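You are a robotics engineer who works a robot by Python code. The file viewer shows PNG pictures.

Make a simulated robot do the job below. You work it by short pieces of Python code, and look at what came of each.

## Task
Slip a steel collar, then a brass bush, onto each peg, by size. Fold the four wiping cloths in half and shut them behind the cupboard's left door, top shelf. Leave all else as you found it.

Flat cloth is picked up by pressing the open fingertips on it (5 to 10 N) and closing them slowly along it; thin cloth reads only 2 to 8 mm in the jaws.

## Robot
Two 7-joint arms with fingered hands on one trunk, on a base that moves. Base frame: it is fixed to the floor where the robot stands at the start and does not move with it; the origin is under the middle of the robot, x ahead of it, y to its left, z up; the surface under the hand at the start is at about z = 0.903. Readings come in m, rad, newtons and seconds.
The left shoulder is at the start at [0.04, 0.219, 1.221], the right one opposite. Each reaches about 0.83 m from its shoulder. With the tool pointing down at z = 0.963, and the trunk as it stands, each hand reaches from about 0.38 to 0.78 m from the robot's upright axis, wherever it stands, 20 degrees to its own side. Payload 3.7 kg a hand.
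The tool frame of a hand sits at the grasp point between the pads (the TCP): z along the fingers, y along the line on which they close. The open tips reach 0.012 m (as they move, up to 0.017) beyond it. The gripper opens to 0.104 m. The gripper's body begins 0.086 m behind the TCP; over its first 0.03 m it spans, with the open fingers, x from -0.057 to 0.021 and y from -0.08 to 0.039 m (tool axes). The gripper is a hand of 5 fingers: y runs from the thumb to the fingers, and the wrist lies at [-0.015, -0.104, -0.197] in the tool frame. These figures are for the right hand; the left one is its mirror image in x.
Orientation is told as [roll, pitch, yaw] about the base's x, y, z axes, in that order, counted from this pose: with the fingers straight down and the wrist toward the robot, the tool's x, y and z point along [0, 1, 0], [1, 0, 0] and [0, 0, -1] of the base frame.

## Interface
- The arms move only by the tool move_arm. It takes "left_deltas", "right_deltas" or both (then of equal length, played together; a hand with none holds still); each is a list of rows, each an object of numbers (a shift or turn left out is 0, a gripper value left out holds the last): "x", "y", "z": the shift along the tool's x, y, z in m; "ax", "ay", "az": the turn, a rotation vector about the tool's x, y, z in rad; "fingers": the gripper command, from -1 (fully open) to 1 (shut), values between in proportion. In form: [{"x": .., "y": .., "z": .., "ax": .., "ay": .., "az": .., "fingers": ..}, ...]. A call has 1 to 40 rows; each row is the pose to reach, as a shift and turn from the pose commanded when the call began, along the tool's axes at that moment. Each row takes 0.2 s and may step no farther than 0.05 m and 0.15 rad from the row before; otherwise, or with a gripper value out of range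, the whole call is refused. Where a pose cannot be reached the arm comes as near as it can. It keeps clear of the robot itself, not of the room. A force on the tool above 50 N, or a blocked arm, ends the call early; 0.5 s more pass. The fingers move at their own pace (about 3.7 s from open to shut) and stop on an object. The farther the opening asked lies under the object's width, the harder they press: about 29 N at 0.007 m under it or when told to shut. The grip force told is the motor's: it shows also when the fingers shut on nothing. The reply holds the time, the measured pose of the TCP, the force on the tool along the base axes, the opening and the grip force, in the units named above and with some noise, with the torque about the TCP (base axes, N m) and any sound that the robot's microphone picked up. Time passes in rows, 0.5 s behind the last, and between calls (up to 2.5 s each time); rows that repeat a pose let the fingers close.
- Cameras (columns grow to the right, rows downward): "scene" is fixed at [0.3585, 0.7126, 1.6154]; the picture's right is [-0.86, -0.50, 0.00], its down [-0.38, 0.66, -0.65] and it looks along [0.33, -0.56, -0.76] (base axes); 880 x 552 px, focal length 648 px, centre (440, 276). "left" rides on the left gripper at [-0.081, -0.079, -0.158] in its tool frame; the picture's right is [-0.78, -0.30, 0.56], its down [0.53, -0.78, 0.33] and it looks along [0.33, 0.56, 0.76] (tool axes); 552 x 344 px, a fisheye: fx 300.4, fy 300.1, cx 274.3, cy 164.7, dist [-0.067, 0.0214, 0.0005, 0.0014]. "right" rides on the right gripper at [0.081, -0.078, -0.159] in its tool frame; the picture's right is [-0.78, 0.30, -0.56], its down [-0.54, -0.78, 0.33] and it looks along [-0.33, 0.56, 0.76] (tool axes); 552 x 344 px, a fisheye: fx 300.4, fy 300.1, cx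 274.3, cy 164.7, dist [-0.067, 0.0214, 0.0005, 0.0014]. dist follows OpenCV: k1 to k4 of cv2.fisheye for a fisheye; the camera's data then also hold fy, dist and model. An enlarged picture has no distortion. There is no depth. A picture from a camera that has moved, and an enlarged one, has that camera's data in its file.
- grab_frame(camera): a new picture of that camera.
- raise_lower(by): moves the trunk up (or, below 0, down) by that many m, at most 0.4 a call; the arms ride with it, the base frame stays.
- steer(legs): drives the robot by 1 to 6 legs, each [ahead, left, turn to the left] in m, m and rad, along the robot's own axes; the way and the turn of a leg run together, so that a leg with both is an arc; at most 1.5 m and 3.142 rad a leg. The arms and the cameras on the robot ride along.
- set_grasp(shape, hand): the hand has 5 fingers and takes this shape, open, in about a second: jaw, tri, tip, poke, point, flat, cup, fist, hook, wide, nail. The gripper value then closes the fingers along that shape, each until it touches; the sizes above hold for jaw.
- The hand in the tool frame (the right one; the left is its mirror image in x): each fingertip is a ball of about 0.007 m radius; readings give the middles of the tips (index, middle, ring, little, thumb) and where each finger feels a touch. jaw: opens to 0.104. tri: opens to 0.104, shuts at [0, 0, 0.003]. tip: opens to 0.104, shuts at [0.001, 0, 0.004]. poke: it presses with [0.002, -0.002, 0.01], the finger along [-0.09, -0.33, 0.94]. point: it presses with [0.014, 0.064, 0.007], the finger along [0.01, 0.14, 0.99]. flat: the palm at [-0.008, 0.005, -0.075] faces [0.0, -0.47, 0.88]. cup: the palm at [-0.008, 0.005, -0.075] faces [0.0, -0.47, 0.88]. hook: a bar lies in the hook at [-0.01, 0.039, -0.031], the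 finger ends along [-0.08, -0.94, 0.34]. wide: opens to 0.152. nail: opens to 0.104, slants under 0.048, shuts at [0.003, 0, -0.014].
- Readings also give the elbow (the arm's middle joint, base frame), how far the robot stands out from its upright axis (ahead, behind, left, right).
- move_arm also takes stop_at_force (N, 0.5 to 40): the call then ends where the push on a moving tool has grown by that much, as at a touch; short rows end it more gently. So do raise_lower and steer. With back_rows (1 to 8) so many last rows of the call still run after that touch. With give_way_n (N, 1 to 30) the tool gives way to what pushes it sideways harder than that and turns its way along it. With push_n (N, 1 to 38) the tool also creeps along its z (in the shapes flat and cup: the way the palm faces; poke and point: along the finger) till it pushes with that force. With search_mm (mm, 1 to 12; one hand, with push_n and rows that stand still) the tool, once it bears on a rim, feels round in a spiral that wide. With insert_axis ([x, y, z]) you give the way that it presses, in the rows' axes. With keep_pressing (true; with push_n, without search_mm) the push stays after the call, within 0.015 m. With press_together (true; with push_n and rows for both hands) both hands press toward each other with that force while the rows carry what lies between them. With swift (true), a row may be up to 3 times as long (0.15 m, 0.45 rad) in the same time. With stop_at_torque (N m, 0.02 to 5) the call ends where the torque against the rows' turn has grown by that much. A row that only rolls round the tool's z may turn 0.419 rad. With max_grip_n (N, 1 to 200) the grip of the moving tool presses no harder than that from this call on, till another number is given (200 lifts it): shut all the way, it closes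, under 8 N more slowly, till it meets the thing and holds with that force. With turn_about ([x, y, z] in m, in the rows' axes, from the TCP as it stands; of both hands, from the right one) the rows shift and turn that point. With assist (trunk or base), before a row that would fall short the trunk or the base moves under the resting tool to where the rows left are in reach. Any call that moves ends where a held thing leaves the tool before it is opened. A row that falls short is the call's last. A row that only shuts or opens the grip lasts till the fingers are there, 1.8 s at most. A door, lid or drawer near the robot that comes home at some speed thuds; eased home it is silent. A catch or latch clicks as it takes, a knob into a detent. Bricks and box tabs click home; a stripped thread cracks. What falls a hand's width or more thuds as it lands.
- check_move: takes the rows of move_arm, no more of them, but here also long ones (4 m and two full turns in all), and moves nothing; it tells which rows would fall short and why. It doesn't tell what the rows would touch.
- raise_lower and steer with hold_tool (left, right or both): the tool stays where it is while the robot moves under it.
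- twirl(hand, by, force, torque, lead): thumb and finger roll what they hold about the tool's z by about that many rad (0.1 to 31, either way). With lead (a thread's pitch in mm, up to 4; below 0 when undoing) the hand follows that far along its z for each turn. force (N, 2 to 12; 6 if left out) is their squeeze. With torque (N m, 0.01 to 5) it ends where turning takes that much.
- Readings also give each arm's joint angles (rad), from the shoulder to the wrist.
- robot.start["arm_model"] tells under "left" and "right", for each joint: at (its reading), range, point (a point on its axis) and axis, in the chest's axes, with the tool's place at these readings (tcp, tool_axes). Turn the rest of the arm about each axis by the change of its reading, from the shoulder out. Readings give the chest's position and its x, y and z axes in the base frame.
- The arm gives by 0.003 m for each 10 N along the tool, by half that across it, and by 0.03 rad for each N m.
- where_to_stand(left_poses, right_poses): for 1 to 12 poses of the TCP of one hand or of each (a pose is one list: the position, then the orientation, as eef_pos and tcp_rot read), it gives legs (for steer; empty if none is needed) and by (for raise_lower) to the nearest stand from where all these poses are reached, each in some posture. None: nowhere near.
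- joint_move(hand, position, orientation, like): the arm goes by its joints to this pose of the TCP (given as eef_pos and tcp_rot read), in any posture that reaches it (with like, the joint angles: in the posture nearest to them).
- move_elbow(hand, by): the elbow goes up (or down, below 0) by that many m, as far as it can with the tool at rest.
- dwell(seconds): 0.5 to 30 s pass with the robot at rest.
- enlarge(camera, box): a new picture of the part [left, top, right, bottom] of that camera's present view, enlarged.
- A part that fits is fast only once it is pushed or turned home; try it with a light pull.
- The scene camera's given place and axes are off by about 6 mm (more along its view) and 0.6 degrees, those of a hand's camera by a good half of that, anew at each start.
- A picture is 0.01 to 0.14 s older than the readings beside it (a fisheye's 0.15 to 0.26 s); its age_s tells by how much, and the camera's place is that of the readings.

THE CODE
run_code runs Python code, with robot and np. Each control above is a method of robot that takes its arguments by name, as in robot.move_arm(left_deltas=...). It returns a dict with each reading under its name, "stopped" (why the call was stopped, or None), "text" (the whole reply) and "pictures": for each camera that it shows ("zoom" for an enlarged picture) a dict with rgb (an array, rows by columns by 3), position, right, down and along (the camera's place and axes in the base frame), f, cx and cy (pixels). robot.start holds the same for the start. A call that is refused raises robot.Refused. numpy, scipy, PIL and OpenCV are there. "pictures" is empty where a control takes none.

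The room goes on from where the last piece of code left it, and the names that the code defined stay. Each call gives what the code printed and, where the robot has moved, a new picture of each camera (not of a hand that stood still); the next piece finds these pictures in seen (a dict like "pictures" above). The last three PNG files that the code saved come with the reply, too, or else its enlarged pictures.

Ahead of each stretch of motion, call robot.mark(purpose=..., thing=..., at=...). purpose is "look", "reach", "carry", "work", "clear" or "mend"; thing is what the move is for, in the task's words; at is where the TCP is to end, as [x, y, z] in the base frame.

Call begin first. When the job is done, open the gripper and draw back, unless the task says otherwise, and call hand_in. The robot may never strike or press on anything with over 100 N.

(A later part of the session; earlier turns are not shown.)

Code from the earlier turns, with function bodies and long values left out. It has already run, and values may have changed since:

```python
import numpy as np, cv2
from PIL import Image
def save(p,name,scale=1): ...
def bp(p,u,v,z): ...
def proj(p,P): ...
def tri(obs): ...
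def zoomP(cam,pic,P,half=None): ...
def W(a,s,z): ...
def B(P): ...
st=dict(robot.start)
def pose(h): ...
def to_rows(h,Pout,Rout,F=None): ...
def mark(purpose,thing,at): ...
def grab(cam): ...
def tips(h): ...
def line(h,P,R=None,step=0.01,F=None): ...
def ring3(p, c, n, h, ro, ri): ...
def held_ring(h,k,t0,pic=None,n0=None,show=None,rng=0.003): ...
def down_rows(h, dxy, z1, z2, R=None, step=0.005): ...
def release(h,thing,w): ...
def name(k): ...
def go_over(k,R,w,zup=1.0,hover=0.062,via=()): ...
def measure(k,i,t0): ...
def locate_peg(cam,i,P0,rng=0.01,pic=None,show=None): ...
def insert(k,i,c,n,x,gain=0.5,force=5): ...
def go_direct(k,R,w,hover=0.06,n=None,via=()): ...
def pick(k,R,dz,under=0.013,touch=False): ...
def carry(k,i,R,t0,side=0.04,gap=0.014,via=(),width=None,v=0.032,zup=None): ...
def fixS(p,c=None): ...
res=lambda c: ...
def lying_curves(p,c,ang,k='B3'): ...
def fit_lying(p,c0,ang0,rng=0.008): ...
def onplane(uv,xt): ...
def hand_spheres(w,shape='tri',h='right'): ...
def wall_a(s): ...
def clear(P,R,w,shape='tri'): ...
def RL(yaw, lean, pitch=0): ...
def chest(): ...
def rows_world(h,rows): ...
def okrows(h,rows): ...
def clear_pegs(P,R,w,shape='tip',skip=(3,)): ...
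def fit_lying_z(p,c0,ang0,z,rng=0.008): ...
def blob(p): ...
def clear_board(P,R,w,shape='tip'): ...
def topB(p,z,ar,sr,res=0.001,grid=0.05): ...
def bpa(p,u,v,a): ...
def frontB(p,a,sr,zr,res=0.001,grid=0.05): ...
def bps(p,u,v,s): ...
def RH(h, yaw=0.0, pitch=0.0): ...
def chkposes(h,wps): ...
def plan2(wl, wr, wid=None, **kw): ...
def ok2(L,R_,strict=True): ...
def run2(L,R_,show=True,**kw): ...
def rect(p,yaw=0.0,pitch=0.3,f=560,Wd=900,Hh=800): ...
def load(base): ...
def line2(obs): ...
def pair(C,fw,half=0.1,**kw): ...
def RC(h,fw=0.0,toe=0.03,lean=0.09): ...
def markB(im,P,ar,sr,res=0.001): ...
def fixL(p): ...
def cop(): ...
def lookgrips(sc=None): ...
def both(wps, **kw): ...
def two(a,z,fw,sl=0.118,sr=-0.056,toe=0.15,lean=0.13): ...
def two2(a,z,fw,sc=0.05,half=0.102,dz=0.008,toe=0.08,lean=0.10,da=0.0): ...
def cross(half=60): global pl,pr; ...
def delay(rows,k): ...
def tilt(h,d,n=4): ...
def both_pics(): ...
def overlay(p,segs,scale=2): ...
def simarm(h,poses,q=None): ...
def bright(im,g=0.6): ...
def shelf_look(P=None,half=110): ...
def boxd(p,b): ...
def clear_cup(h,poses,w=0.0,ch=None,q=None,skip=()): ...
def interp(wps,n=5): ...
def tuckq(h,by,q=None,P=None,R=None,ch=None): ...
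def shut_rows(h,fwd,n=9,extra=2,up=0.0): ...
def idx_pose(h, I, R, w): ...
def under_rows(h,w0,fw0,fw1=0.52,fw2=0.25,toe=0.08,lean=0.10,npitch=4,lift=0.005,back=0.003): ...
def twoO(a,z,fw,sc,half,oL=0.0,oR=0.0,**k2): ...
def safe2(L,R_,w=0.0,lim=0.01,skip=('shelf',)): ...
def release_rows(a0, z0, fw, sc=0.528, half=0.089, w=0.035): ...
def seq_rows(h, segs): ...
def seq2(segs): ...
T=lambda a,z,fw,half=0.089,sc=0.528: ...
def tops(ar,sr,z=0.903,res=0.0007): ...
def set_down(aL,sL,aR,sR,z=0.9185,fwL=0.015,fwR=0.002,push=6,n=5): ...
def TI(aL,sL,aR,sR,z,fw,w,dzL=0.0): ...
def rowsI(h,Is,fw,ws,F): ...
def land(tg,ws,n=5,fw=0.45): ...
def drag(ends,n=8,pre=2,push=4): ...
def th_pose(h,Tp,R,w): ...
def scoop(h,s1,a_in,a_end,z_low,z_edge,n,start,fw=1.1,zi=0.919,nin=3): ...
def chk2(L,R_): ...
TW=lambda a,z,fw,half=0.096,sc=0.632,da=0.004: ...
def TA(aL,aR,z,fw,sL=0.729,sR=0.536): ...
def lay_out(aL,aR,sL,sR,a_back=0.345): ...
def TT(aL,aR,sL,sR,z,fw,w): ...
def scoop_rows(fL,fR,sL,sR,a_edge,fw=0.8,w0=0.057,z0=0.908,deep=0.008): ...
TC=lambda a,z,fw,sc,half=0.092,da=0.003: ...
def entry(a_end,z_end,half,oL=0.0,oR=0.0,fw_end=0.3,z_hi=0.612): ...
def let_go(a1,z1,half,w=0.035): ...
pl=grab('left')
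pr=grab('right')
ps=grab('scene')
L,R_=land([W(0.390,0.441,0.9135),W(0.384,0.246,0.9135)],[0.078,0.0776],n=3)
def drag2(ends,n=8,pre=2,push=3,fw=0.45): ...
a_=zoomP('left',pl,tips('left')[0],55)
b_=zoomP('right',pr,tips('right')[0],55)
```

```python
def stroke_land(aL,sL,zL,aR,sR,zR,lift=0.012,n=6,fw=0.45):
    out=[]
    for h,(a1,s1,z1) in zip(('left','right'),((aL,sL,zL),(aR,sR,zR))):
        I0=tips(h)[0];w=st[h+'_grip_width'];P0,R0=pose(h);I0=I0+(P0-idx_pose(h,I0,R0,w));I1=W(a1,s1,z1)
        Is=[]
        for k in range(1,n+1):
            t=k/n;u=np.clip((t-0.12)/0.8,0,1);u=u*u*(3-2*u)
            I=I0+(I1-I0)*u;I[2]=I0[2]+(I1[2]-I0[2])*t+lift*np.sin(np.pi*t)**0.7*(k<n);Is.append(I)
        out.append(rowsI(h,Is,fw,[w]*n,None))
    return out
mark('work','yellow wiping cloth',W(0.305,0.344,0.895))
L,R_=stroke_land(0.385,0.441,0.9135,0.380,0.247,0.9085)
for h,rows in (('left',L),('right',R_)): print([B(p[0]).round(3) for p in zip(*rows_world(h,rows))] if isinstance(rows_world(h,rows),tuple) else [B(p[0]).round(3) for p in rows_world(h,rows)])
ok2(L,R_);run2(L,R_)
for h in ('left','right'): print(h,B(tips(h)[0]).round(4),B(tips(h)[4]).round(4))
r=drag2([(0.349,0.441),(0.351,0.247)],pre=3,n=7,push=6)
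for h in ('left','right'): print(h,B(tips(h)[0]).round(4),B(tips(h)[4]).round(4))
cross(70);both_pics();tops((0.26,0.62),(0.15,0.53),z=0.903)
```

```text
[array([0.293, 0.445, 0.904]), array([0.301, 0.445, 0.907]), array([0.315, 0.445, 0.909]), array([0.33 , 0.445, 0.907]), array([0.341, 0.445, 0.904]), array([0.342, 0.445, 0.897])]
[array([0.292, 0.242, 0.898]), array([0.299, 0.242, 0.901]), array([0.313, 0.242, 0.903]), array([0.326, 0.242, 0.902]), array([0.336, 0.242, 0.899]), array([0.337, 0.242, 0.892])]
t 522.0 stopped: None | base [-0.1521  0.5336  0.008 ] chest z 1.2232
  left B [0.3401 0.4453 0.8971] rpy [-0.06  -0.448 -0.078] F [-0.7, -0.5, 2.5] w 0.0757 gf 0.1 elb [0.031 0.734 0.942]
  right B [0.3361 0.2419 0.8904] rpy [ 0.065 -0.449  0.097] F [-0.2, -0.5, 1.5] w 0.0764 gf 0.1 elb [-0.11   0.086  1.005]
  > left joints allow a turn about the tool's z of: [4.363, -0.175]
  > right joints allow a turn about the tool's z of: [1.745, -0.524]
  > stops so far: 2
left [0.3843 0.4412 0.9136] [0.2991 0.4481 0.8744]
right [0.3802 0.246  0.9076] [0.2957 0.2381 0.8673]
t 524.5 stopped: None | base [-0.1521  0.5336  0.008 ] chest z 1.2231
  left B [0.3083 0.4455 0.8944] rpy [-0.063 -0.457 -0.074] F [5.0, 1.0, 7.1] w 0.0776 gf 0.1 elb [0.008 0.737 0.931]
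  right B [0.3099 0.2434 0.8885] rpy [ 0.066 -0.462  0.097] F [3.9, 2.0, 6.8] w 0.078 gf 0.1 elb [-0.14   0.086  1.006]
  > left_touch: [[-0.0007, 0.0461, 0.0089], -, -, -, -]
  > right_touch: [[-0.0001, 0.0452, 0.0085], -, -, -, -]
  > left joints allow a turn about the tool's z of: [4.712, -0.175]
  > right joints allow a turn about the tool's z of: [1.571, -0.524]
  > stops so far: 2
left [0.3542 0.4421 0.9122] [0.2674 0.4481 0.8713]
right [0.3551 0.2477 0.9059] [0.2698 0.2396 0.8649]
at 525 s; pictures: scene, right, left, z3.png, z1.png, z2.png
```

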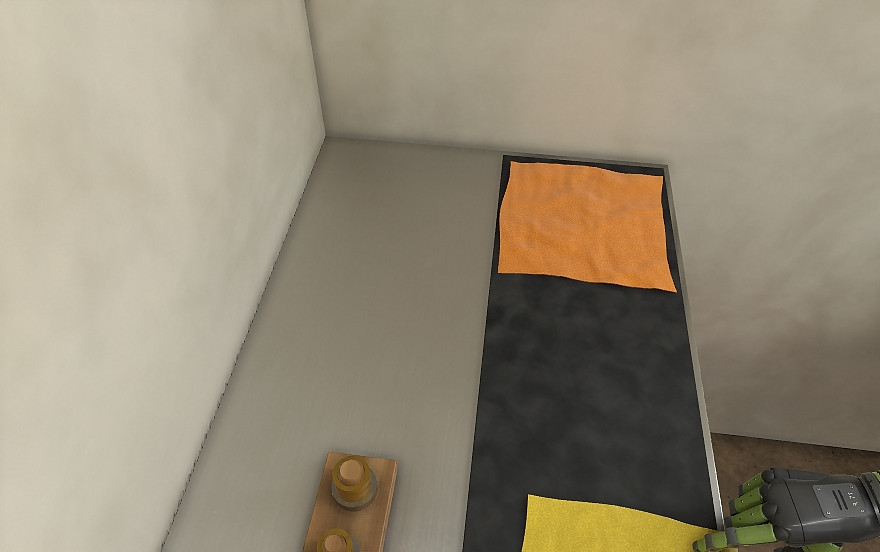

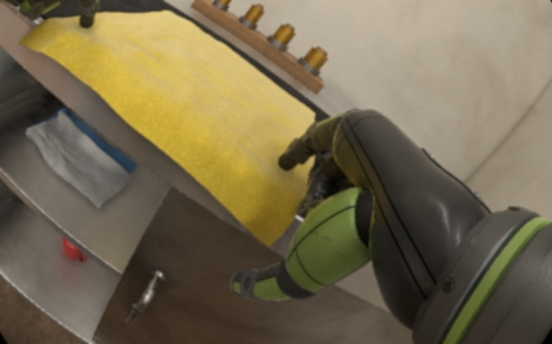

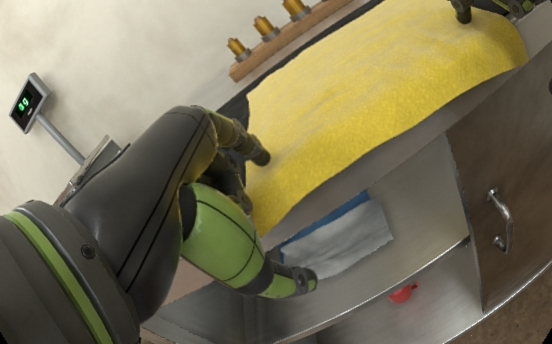

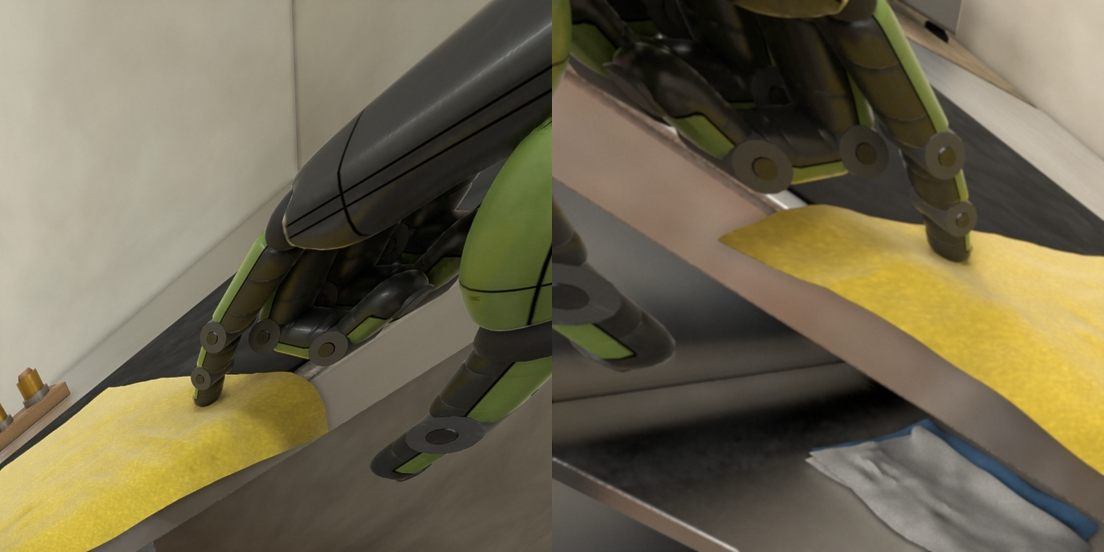

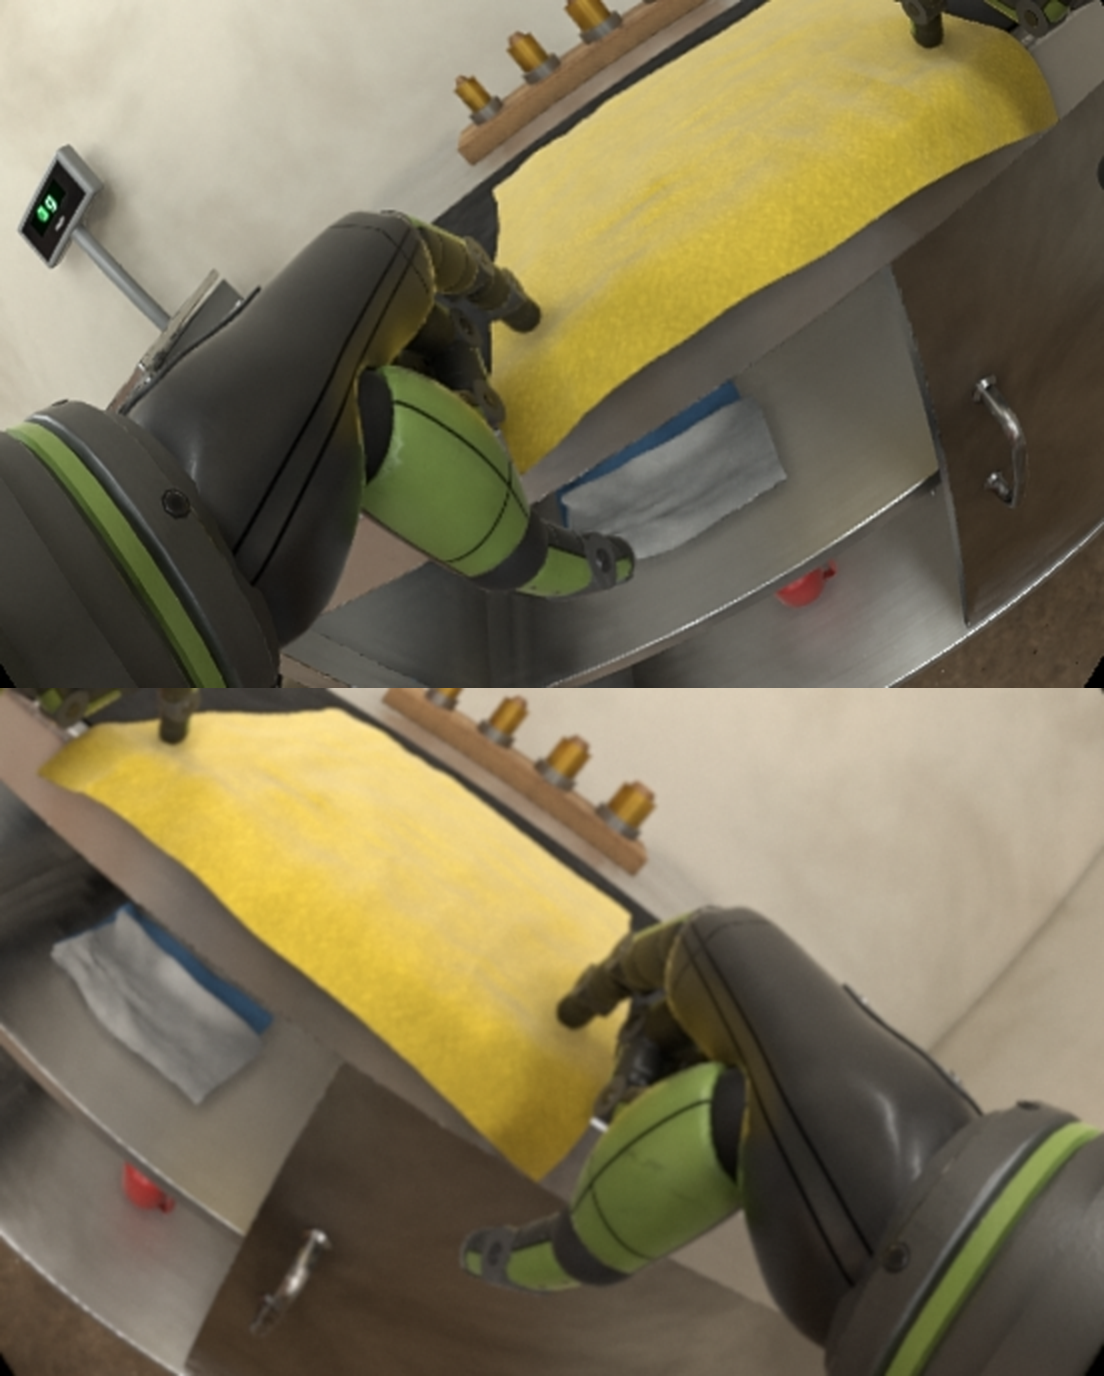

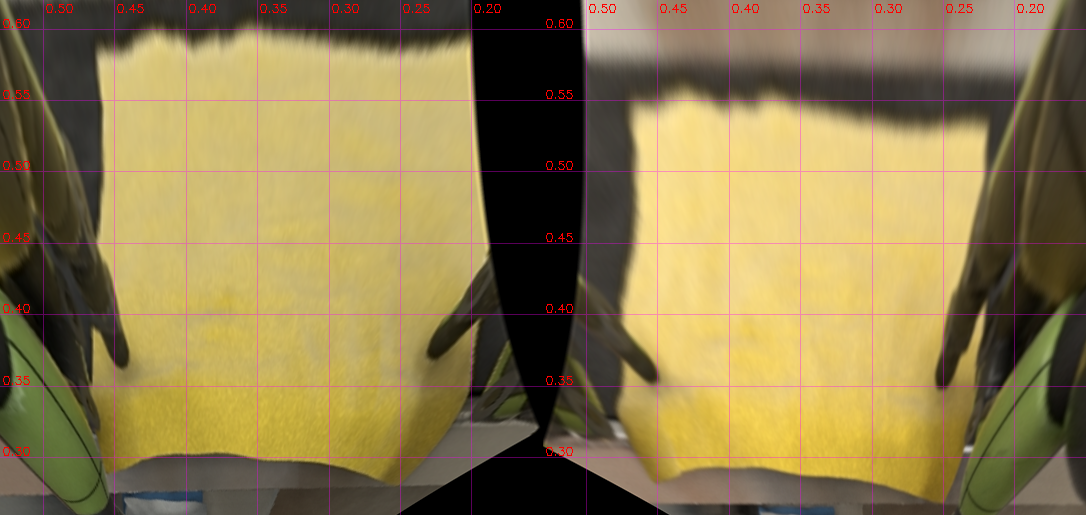

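```python
mark('reach','yellow wiping cloth',W(0.30,0.345,0.912))
L,R_=seq2([([TI(0.352,0.442,0.353,0.2475,0.924,0.52,0.078,dzL=0.004),TT(0.277,0.277,0.445,0.247,0.845,1.1,0.078)],dict(v=0.02,acc=0.008,blend=0.01),None)])
for h,rows in (('left',L),('right',R_)):
    rw=rows_world(h,rows)
    for P,R in (zip(*rw) if isinstance(rw,tuple) else rw):
        print(h,B(P+R@np.array([0,0.0465,0.0035])).round(3),B(P+R@np.array([0,-0.0465,0.003])).round(3))
ok2(L,R_);run2(L,R_)
for h in ('left','right'): print(h,B(tips(h)[0]).round(4),B(tips(h)[4]).round(4))
cross(70);both_pics()
```

```text
left [0.352 0.442 0.916] [0.269 0.449 0.874]
left [0.352 0.443 0.925] [0.271 0.449 0.88 ]
left [0.348 0.442 0.928] [0.271 0.449 0.876]
left [0.342 0.441 0.929] [0.272 0.448 0.868]
left [0.337 0.44  0.929] [0.273 0.447 0.861]
left [0.33  0.439 0.929] [0.274 0.446 0.855]
left [0.324 0.439 0.928] [0.276 0.446 0.849]
left [0.321 0.438 0.928] [0.277 0.445 0.846]
left [0.32  0.438 0.927] [0.277 0.445 0.845]
right [0.353 0.248 0.91 ] [0.27  0.239 0.868]
right [0.353 0.247 0.92 ] [0.272 0.239 0.875]
right [0.349 0.248 0.925] [0.272 0.24  0.873]
right [0.343 0.249 0.926] [0.273 0.241 0.866]
right [0.337 0.251 0.927] [0.274 0.243 0.86 ]
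right [0.331 0.252 0.927] [0.275 0.244 0.854]
right [0.325 0.254 0.928] [0.276 0.246 0.849]
right [0.321 0.255 0.927] [0.277 0.247 0.846]
right [0.319 0.255 0.927] [0.277 0.247 0.845]
t 527.6 stopped: None | base [-0.1521  0.5336  0.008 ] chest z 1.2235
  left B [0.2935 0.4415 0.8826] rpy [ 0.065 -1.079 -0.174] F [0.3, -0.5, -0.2] w 0.078 gf 0.0 elb [-0.015  0.762  0.922]
  right B [0.2931 0.2506 0.8829] rpy [-0.047 -1.072  0.176] F [0.0, -0.3, -0.9] w 0.076 gf 0.0 elb [-0.215  0.208  0.944]
  > left joints allow a turn about the tool's z of: [4.189, -0.524]
  > right joints allow a turn about the tool's z of: [0.698, -3.84]
  > stops so far: 2
left [0.3179 0.4365 0.9214] [0.274  0.4449 0.84  ]
right [0.3177 0.2551 0.9217] [0.274  0.2469 0.8405]
at 528 s; pictures: scene, right, left, z3.png, z1.png
```

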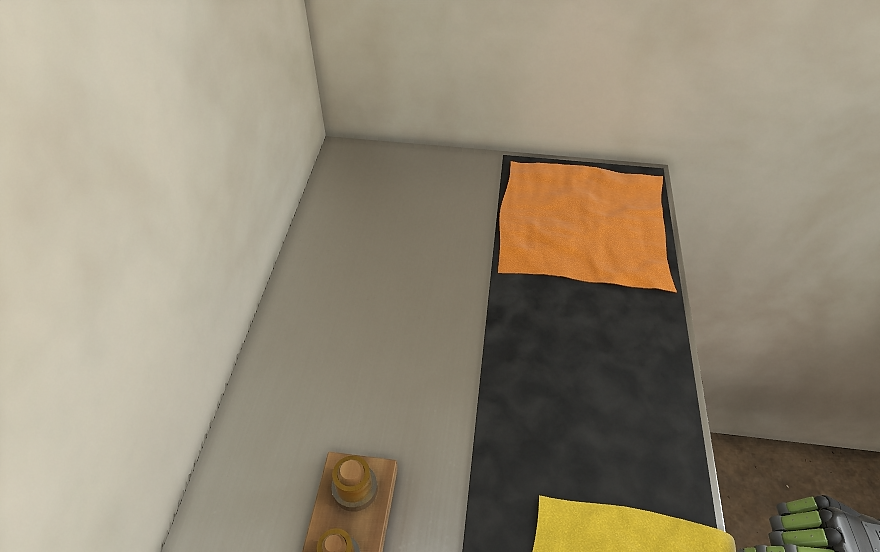

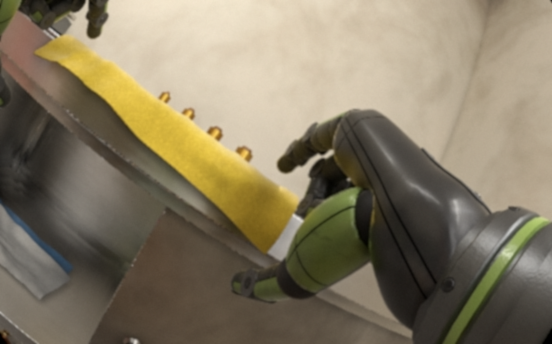

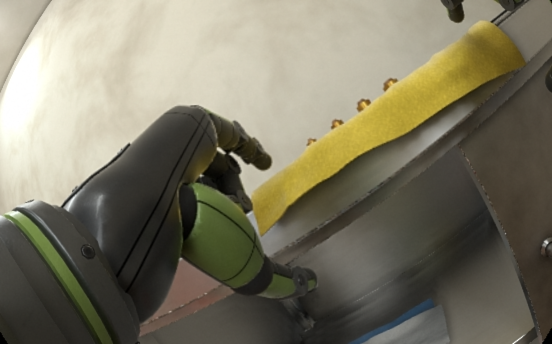

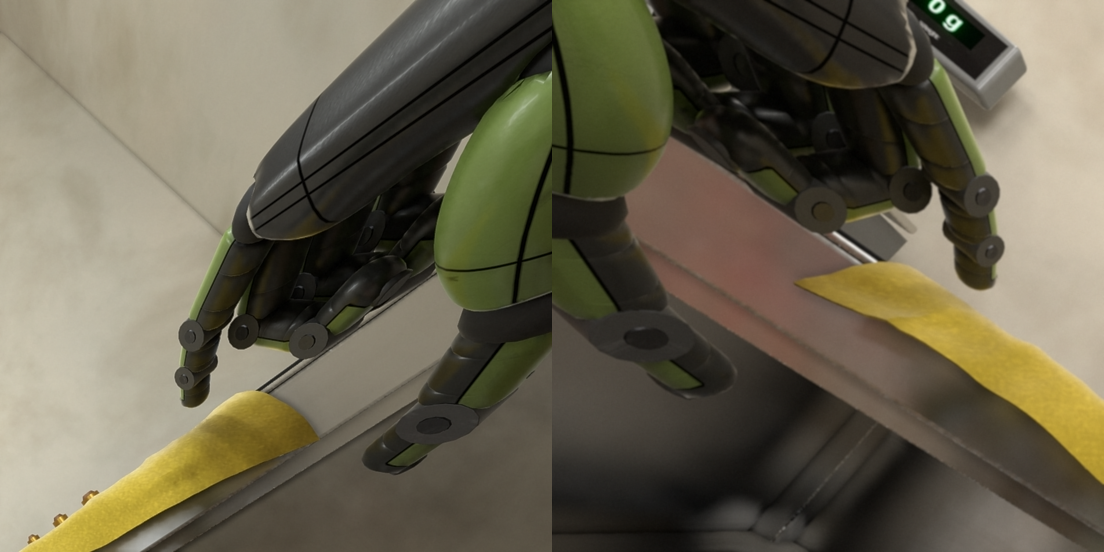

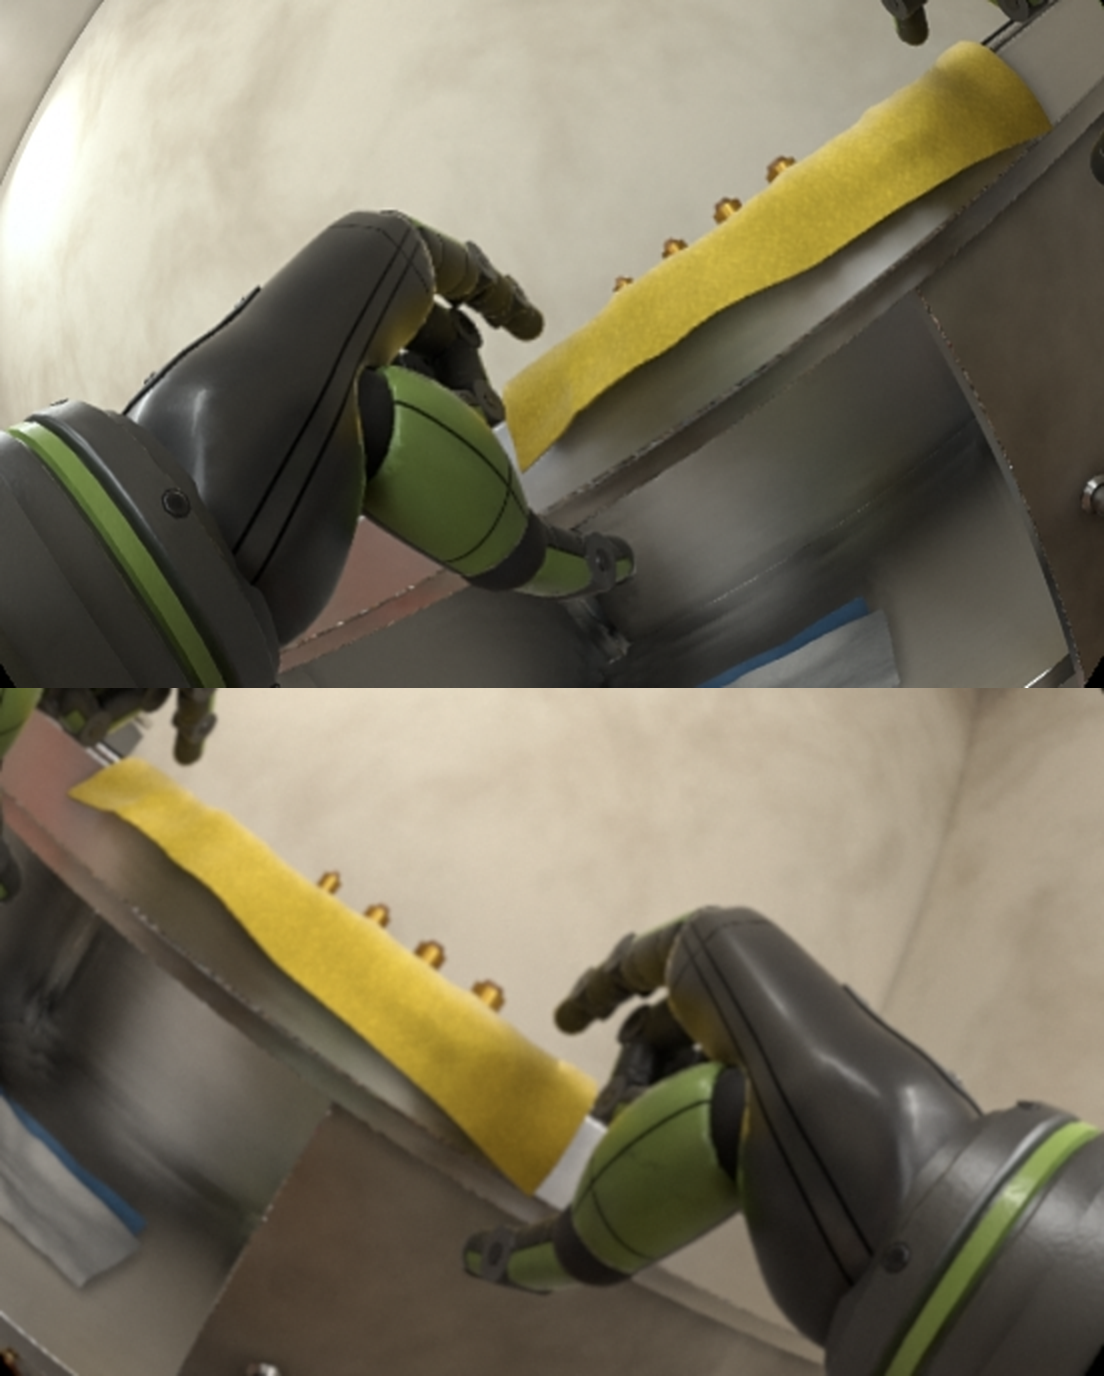

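```python
def rayB(p,uv,a): 
    return bpa(p,uv,a)
for nm,ul,ur in (('Lcorner',(261.5,235.5),(35,53.5)),('Lkink',(288.5,206),(59,62)),('Rcorner',(525.5,65.5),(268,253.5))):
    try:
        r=tri([pl,pr],[ul,ur]);print(nm,r if not isinstance(r,tuple) else (B(r[0]),r[1]))
    except Exception as e: print('err',e)
```

```text
err tri() takes 1 positional argument but 2 were given
err tri() takes 1 positional argument but 2 were given
err tri() takes 1 positional argument but 2 were given
at 528 s; pictures: none, as the robot has not moved
```

```python
for nm,ul,ur in (('Lcorner',(261.5,235.5),(35,53.5)),('Lkink',(288.5,206),(59,62)),('Rcorner',(525.5,65.5),(268,253.5))):
    for f in (lambda p:p,fixL):
        r=tri([(f(pl),*ul),(pr,*ur)]);print(nm,B(r[0]).round(4),np.round(r[1],4))
for a in (0.29,0.30,0.31,0.32):
    print(a,'Lc',B(bpa(pl,261.5,235.5,a)).round(3),'Lk',B(bpa(pl,288.5,206,a)).round(3),'Rc',B(bpa(pr,268,253.5,a)).round(3),'Re',B(bpa(pr,236,225,a)).round(3))
# thumb tips as seen by the other cameras
print(proj(pl,tips('right')[4]),proj(pr,tips('left')[4]),proj(pl,tips('right')[0]),proj(pr,tips('left')[0]))
```

```text
Lcorner [0.2757 0.4488 0.8804] [0.0001 0.0001]
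Lcorner [0.2824 0.4545 0.8791] [0.0011 0.0011]
Lkink [0.2751 0.4245 0.8862] [0.0001 0.0001]
Lkink [0.2813 0.4289 0.8853] [0.0008 0.0008]
Rcorner [0.2664 0.2491 0.8673] [0.0018 0.0018]
Rcorner [0.2749 0.2459 0.8658] [0.0015 0.0015]
0.29 Lc [0.29  0.455 0.88 ] Lk [0.29  0.428 0.886] Rc [0.29  0.24  0.862] Re [0.29  0.268 0.867]
0.3 Lc [0.3   0.459 0.879] Lk [0.3   0.431 0.886] Rc [0.3   0.237 0.861] Re [0.3   0.266 0.866]
0.31 Lc [0.31  0.463 0.879] Lk [0.31  0.434 0.886] Rc [0.31  0.233 0.859] Re [0.31  0.264 0.865]
0.32 Lc [0.32  0.467 0.879] Lk [0.32  0.436 0.886] Rc [0.32  0.229 0.858] Re [0.32  0.262 0.864]
[544.1454 104.3381] [  5.796  107.2877] [449.0257  32.8151] [99.2017 35.4177]
at 528 s; pictures: none, as the robot has not moved
```

```python
mark('reach','yellow wiping cloth',W(0.302,0.345,0.912))
L=scoop('left',0.441,0.307,0.304,0.848,0.880,18,2);R_=scoop('right',0.251,0.307,0.296,0.841,0.863,18,2)
ok2(L,R_);run2(L,R_,max_grip_n=12)
for h in ('left','right'): print(h,B(tips(h)[0]).round(4),B(tips(h)[4]).round(4))
cross(70);both_pics()
```

```text
t 531.7 stopped: None | base [-0.1521  0.5336  0.008 ] chest z 1.2235
  left B [0.3042 0.4405 0.9133] rpy [ 0.061 -1.098 -0.17 ] F [0.6, -0.6, -0.1] w 0.0 gf 12.0 elb [-0.009  0.761  0.924]
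  right B [0.2971 0.2507 0.914 ] rpy [-0.054 -1.096  0.183] F [0.2, 0.0, -1.2] w 0.0 gf 11.6 elb [-0.214  0.202  0.946]
  > left joints allow a turn about the tool's z of: [4.538, -0.524]
  > right joints allow a turn about the tool's z of: [0.698, -3.84]
  > stops so far: 2
left [0.31   0.4388 0.9157] [0.3049 0.4413 0.9044]
right [0.3034 0.2543 0.9161] [0.2959 0.2516 0.9029]
at 532 s; pictures: scene, right, left, z3.png, z1.png
```

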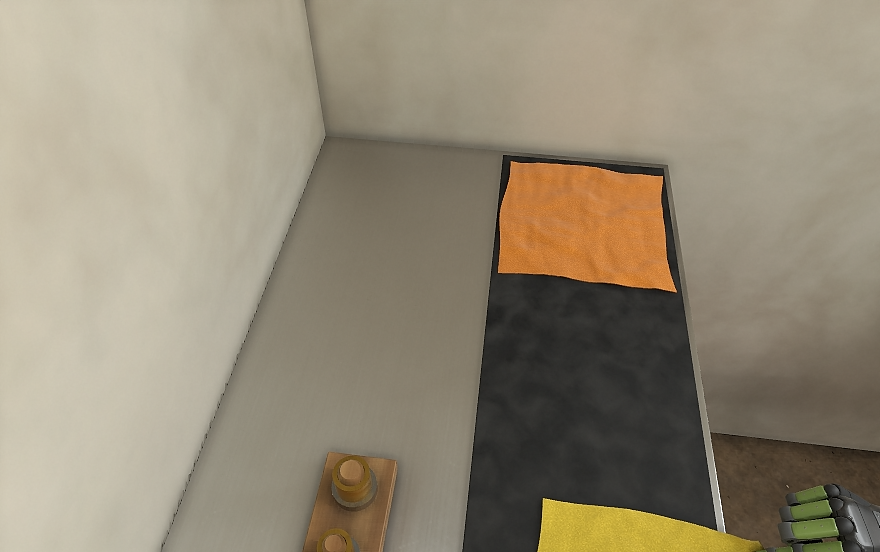

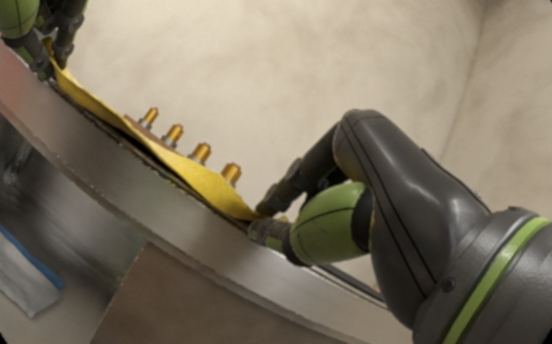

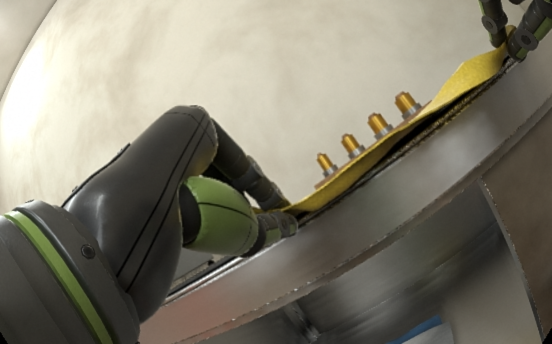

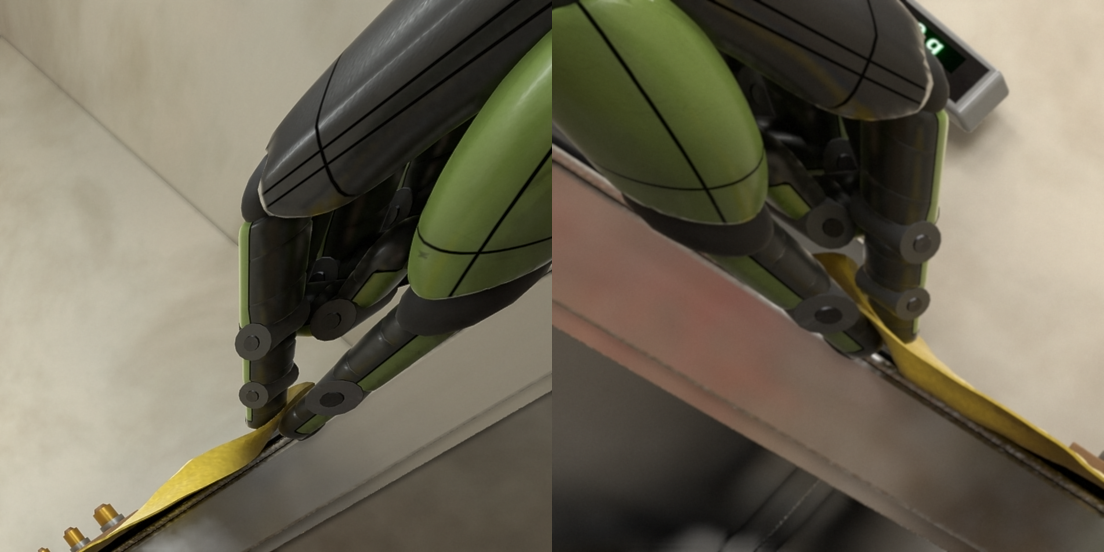

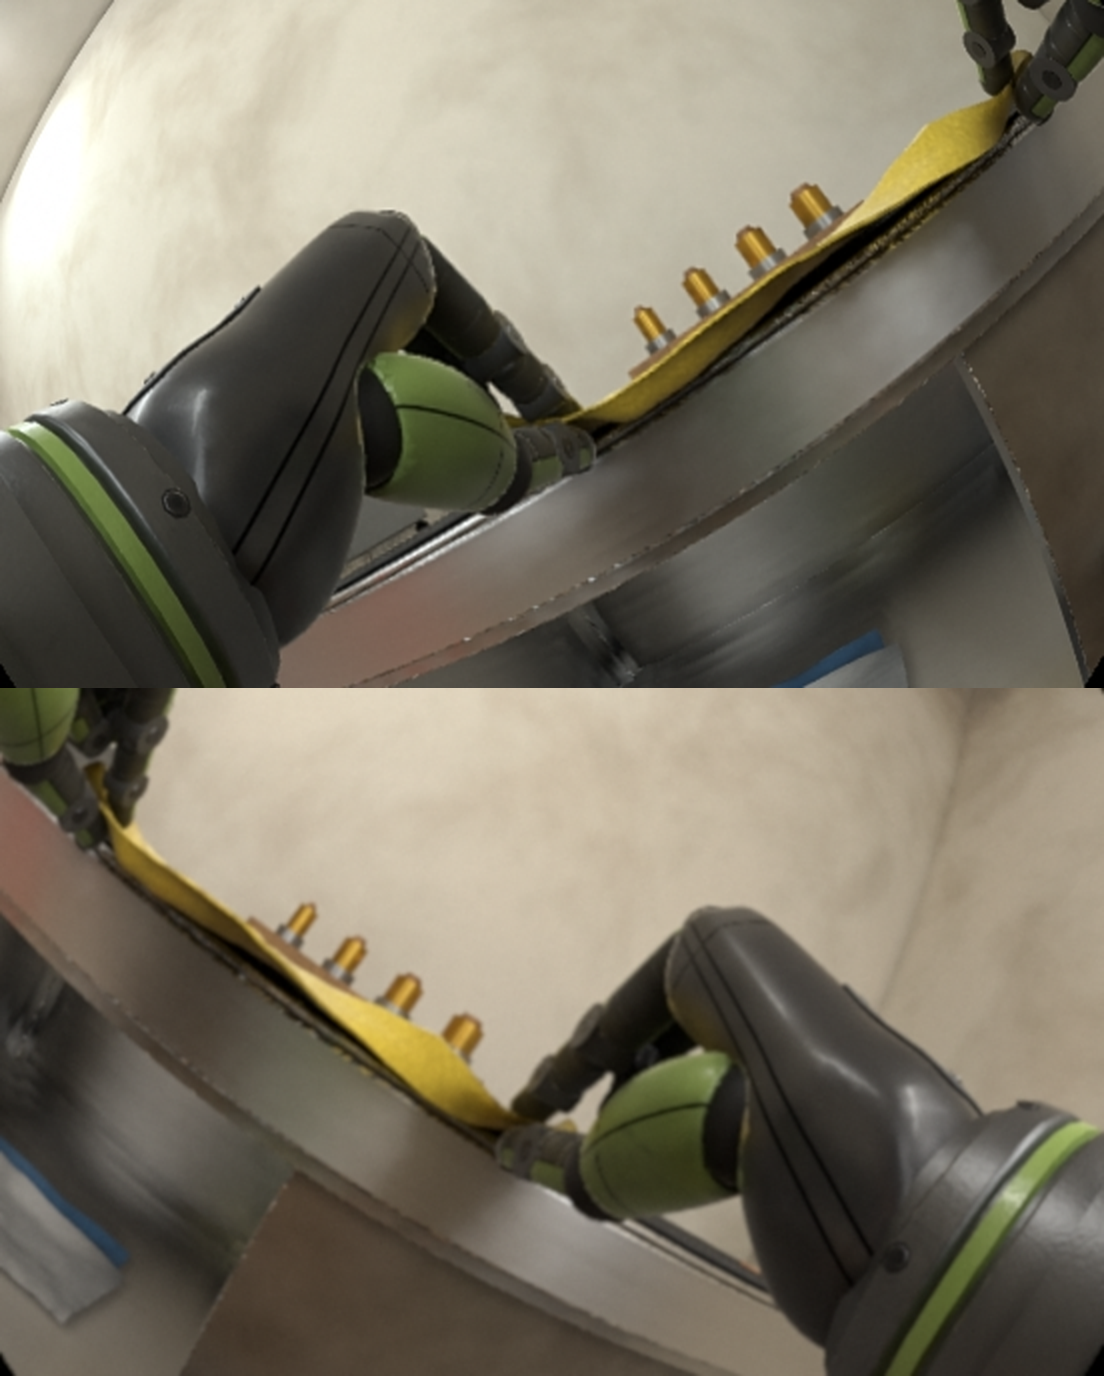

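```python
sL,sR=0.4425,0.2485
mark('work','yellow wiping cloth',W(0.255,0.345,1.01))
L,R_=seq2([([TA(0.293,0.288,0.945,0.6,sL-0.001,sR+0.001),TA(0.272,0.268,0.98,0.25,sL,sR),TA(0.256,0.254,1.01,0.1,sL,sR)],dict(v=0.016,acc=0.006,blend=0.02),None)])
print(len(L));ok2(L,R_);run2(L,R_)
cross(70);both_pics();tops((0.22,0.58),(0.15,0.53),z=0.904)
```

```text
12
t 534.7 stopped: None | base [-0.1521  0.5336  0.008 ] chest z 1.2233
  left B [0.2564 0.4428 1.0105] rpy [-0.095 -0.098 -0.076] F [0.3, -0.5, -0.4] w 0.0 gf 11.6 elb [0.1   0.7   0.996]
  right B [0.2541 0.2487 1.0101] rpy [ 0.087 -0.099  0.092] F [0.2, 0.0, -0.2] w 0.0 gf 12.6 elb [-0.079  0.022  1.11 ]
  > left joints allow a turn about the tool's z of: [4.363, 0.0]
  > right joints allow a turn about the tool's z of: [1.92, -3.84]
  > stops so far: 2
at 535 s; pictures: scene, right, left, z3.png, z1.png, z2.png
```

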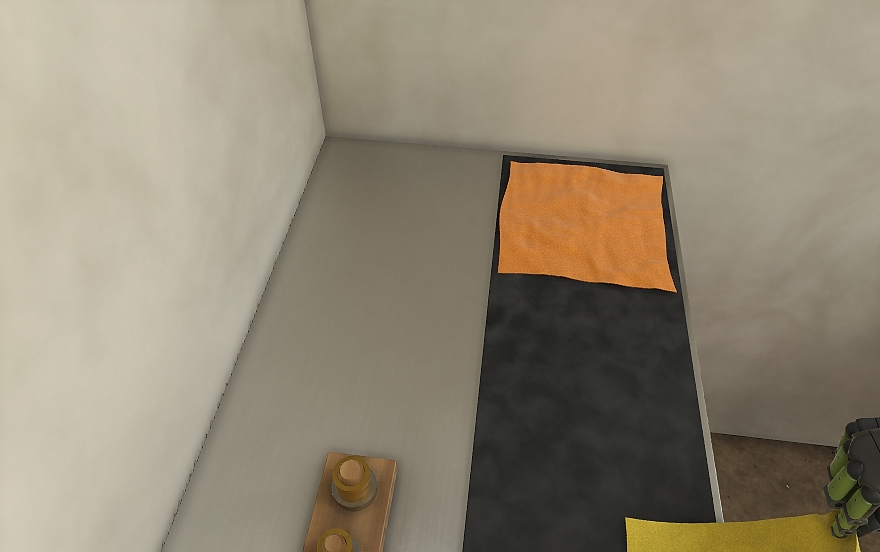

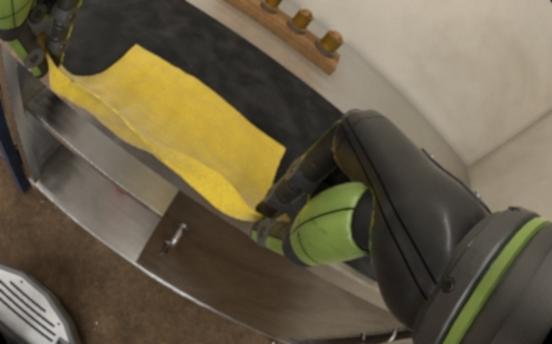

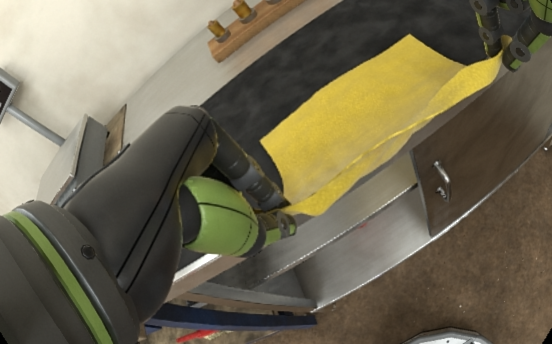

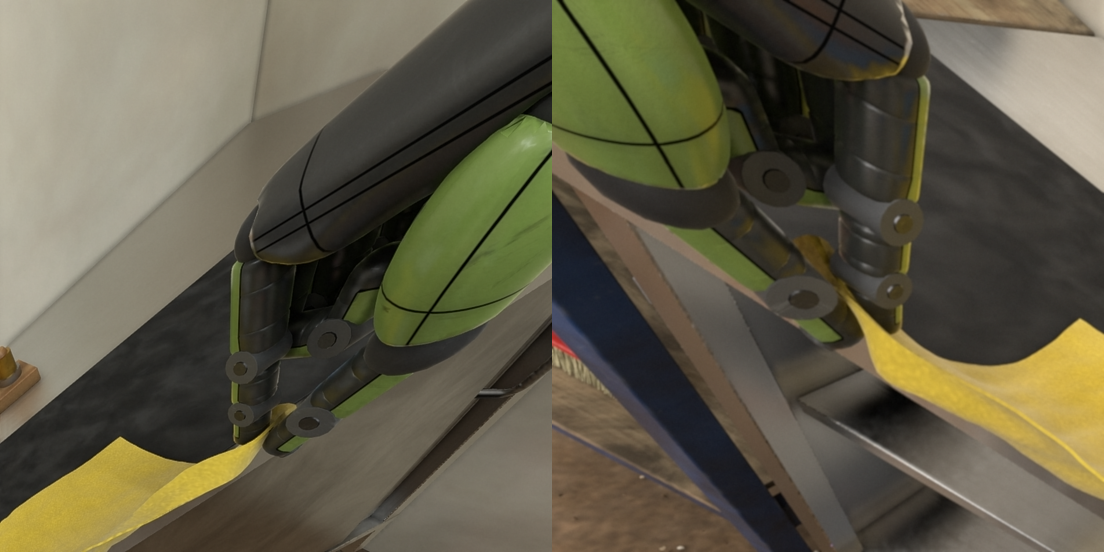

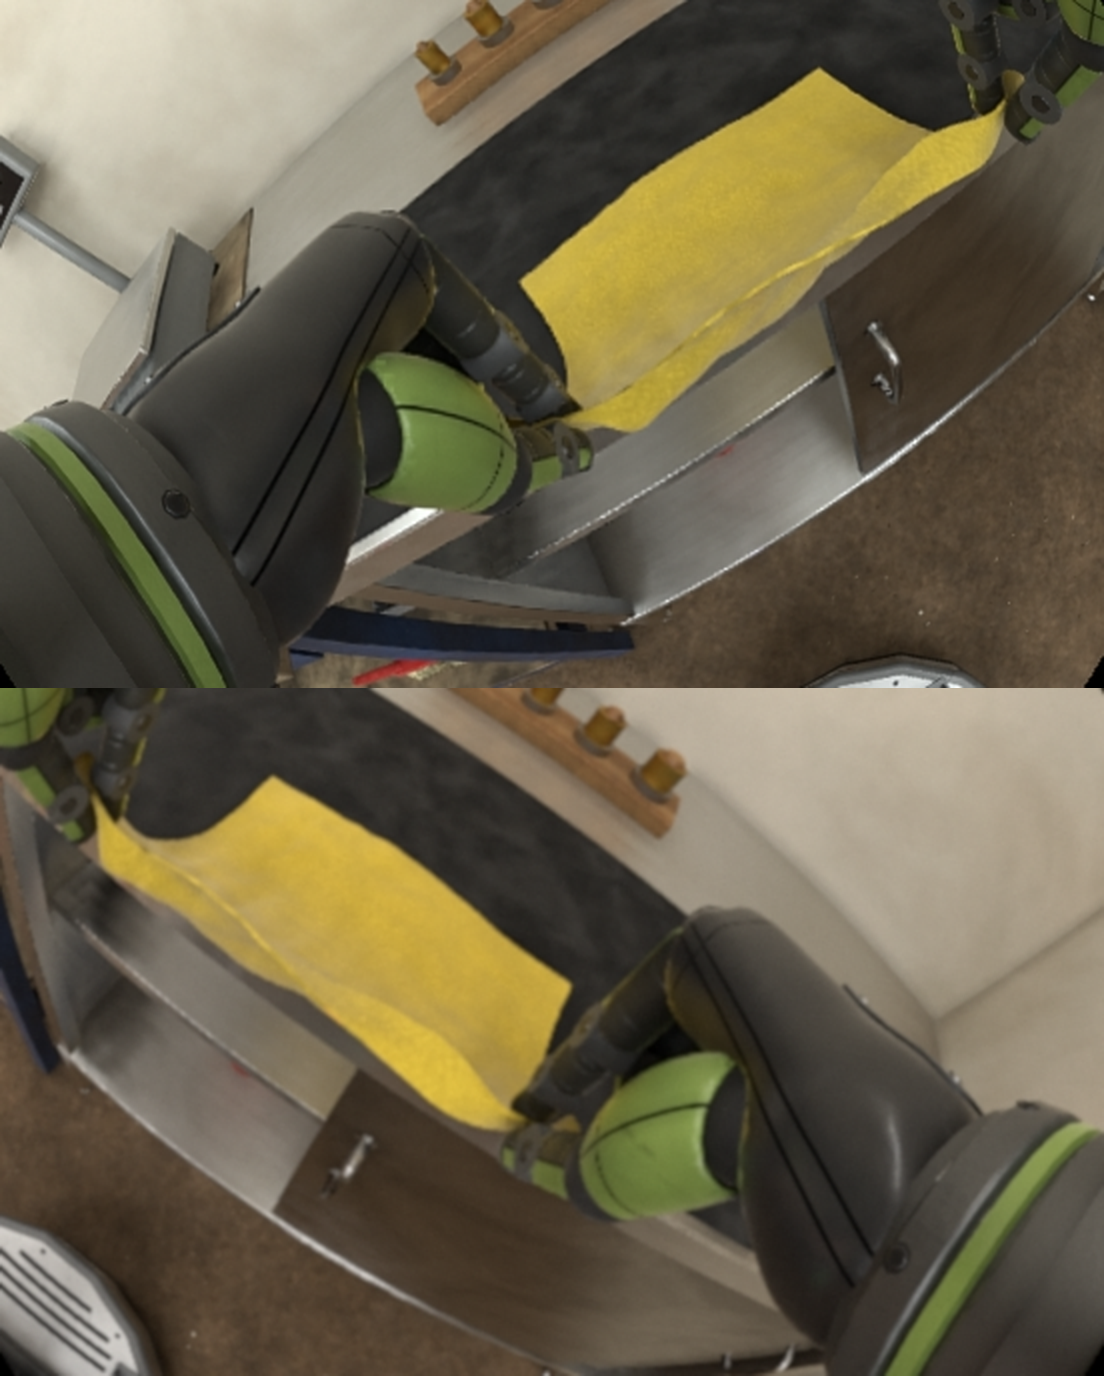

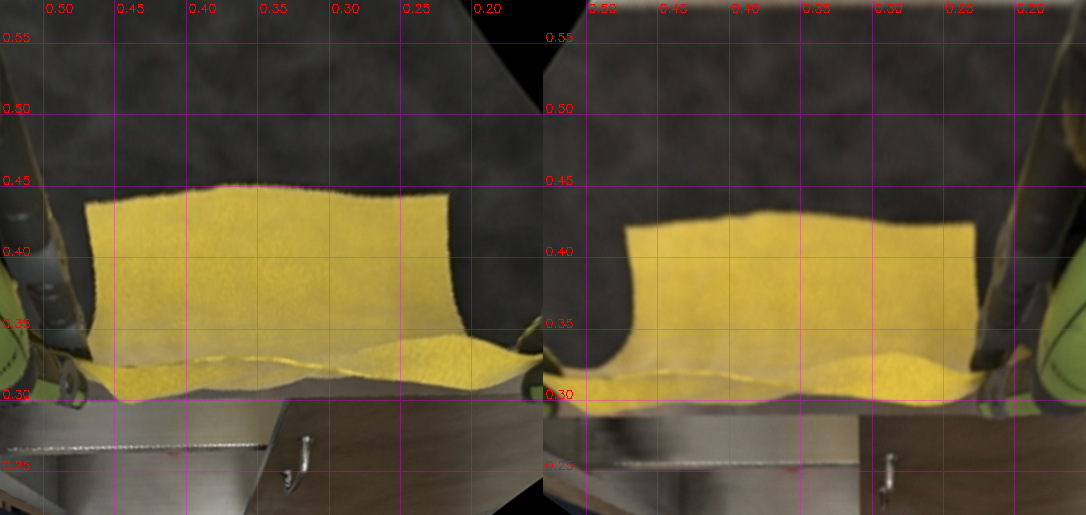

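```python
ps=grab('scene')
for uv in ((626,517),(481,493),(676,292),(498,273),(510,162),(662,177),(722,522),(712,433),(668,165)):
    print(uv,B(bp(fixS(ps),*uv,0.904)).round(4))
print(B(bp(pl,260.5,141,0.904)).round(4),B(bp(fixL(pl),260.5,141,0.904)).round(4),B(bp(pr,286,149,0.904)).round(4))
```

```text
(626, 517) [0.4308 0.2202 0.904 ]
(481, 493) [0.5894 0.2161 0.904 ]
(676, 292) [ 0.3471 -0.1101  0.904 ]
(498, 273) [ 0.5973 -0.109   0.904 ]
(510, 162) [ 0.5976 -0.3582  0.904 ]
(662, 177) [ 0.3468 -0.3567  0.904 ]
(722, 522) [0.3281 0.211  0.904 ]
(712, 433) [0.3251 0.1045 0.904 ]
(668, 165) [ 0.3344 -0.3893  0.904 ]
[0.4402 0.4643 0.904 ] [0.4347 0.4694 0.904 ] [0.4223 0.2272 0.904 ]
at 535 s; pictures: none, as the robot has not moved
```

```python
mark('work','yellow wiping cloth',W(0.396,0.345,0.926))
L,R_=seq2([([TA(0.30,0.298,1.012,0.0,sL,sR),TA(0.353,0.35,0.992,-0.15,sL,sR),TA(0.385,0.381,0.958,-0.27,sL,sR),TA(0.399,0.393,0.926,-0.32,sL,sR)],dict(v=0.016,acc=0.006,blend=0.02),None)])
print(len(L));ok2(L,R_);run2(L,R_)
cross(80);both_pics();tops((0.22,0.58),(0.15,0.53),z=0.906)
```

```text
15
t 538.8 stopped: None | base [-0.1521  0.5336  0.008 ] chest z 1.223
  left B [0.3988 0.4435 0.9259] rpy [-0.122  0.321 -0.074] F [0.4, -0.5, -0.1] w 0.0 gf 11.9 elb [0.188 0.724 1.132]
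  right B [0.3931 0.249  0.9255] rpy [0.128 0.314 0.096] F [0.3, -0.1, 0.2] w 0.0 gf 11.9 elb [0.084 0.121 1.068]
  > left joints allow a turn about the tool's z of: [1.222, -0.698]
  > right joints allow a turn about the tool's z of: [2.094, -1.222]
  > stops so far: 2
at 539 s; pictures: scene, right, left, z3.png, z1.png, z2.png
```

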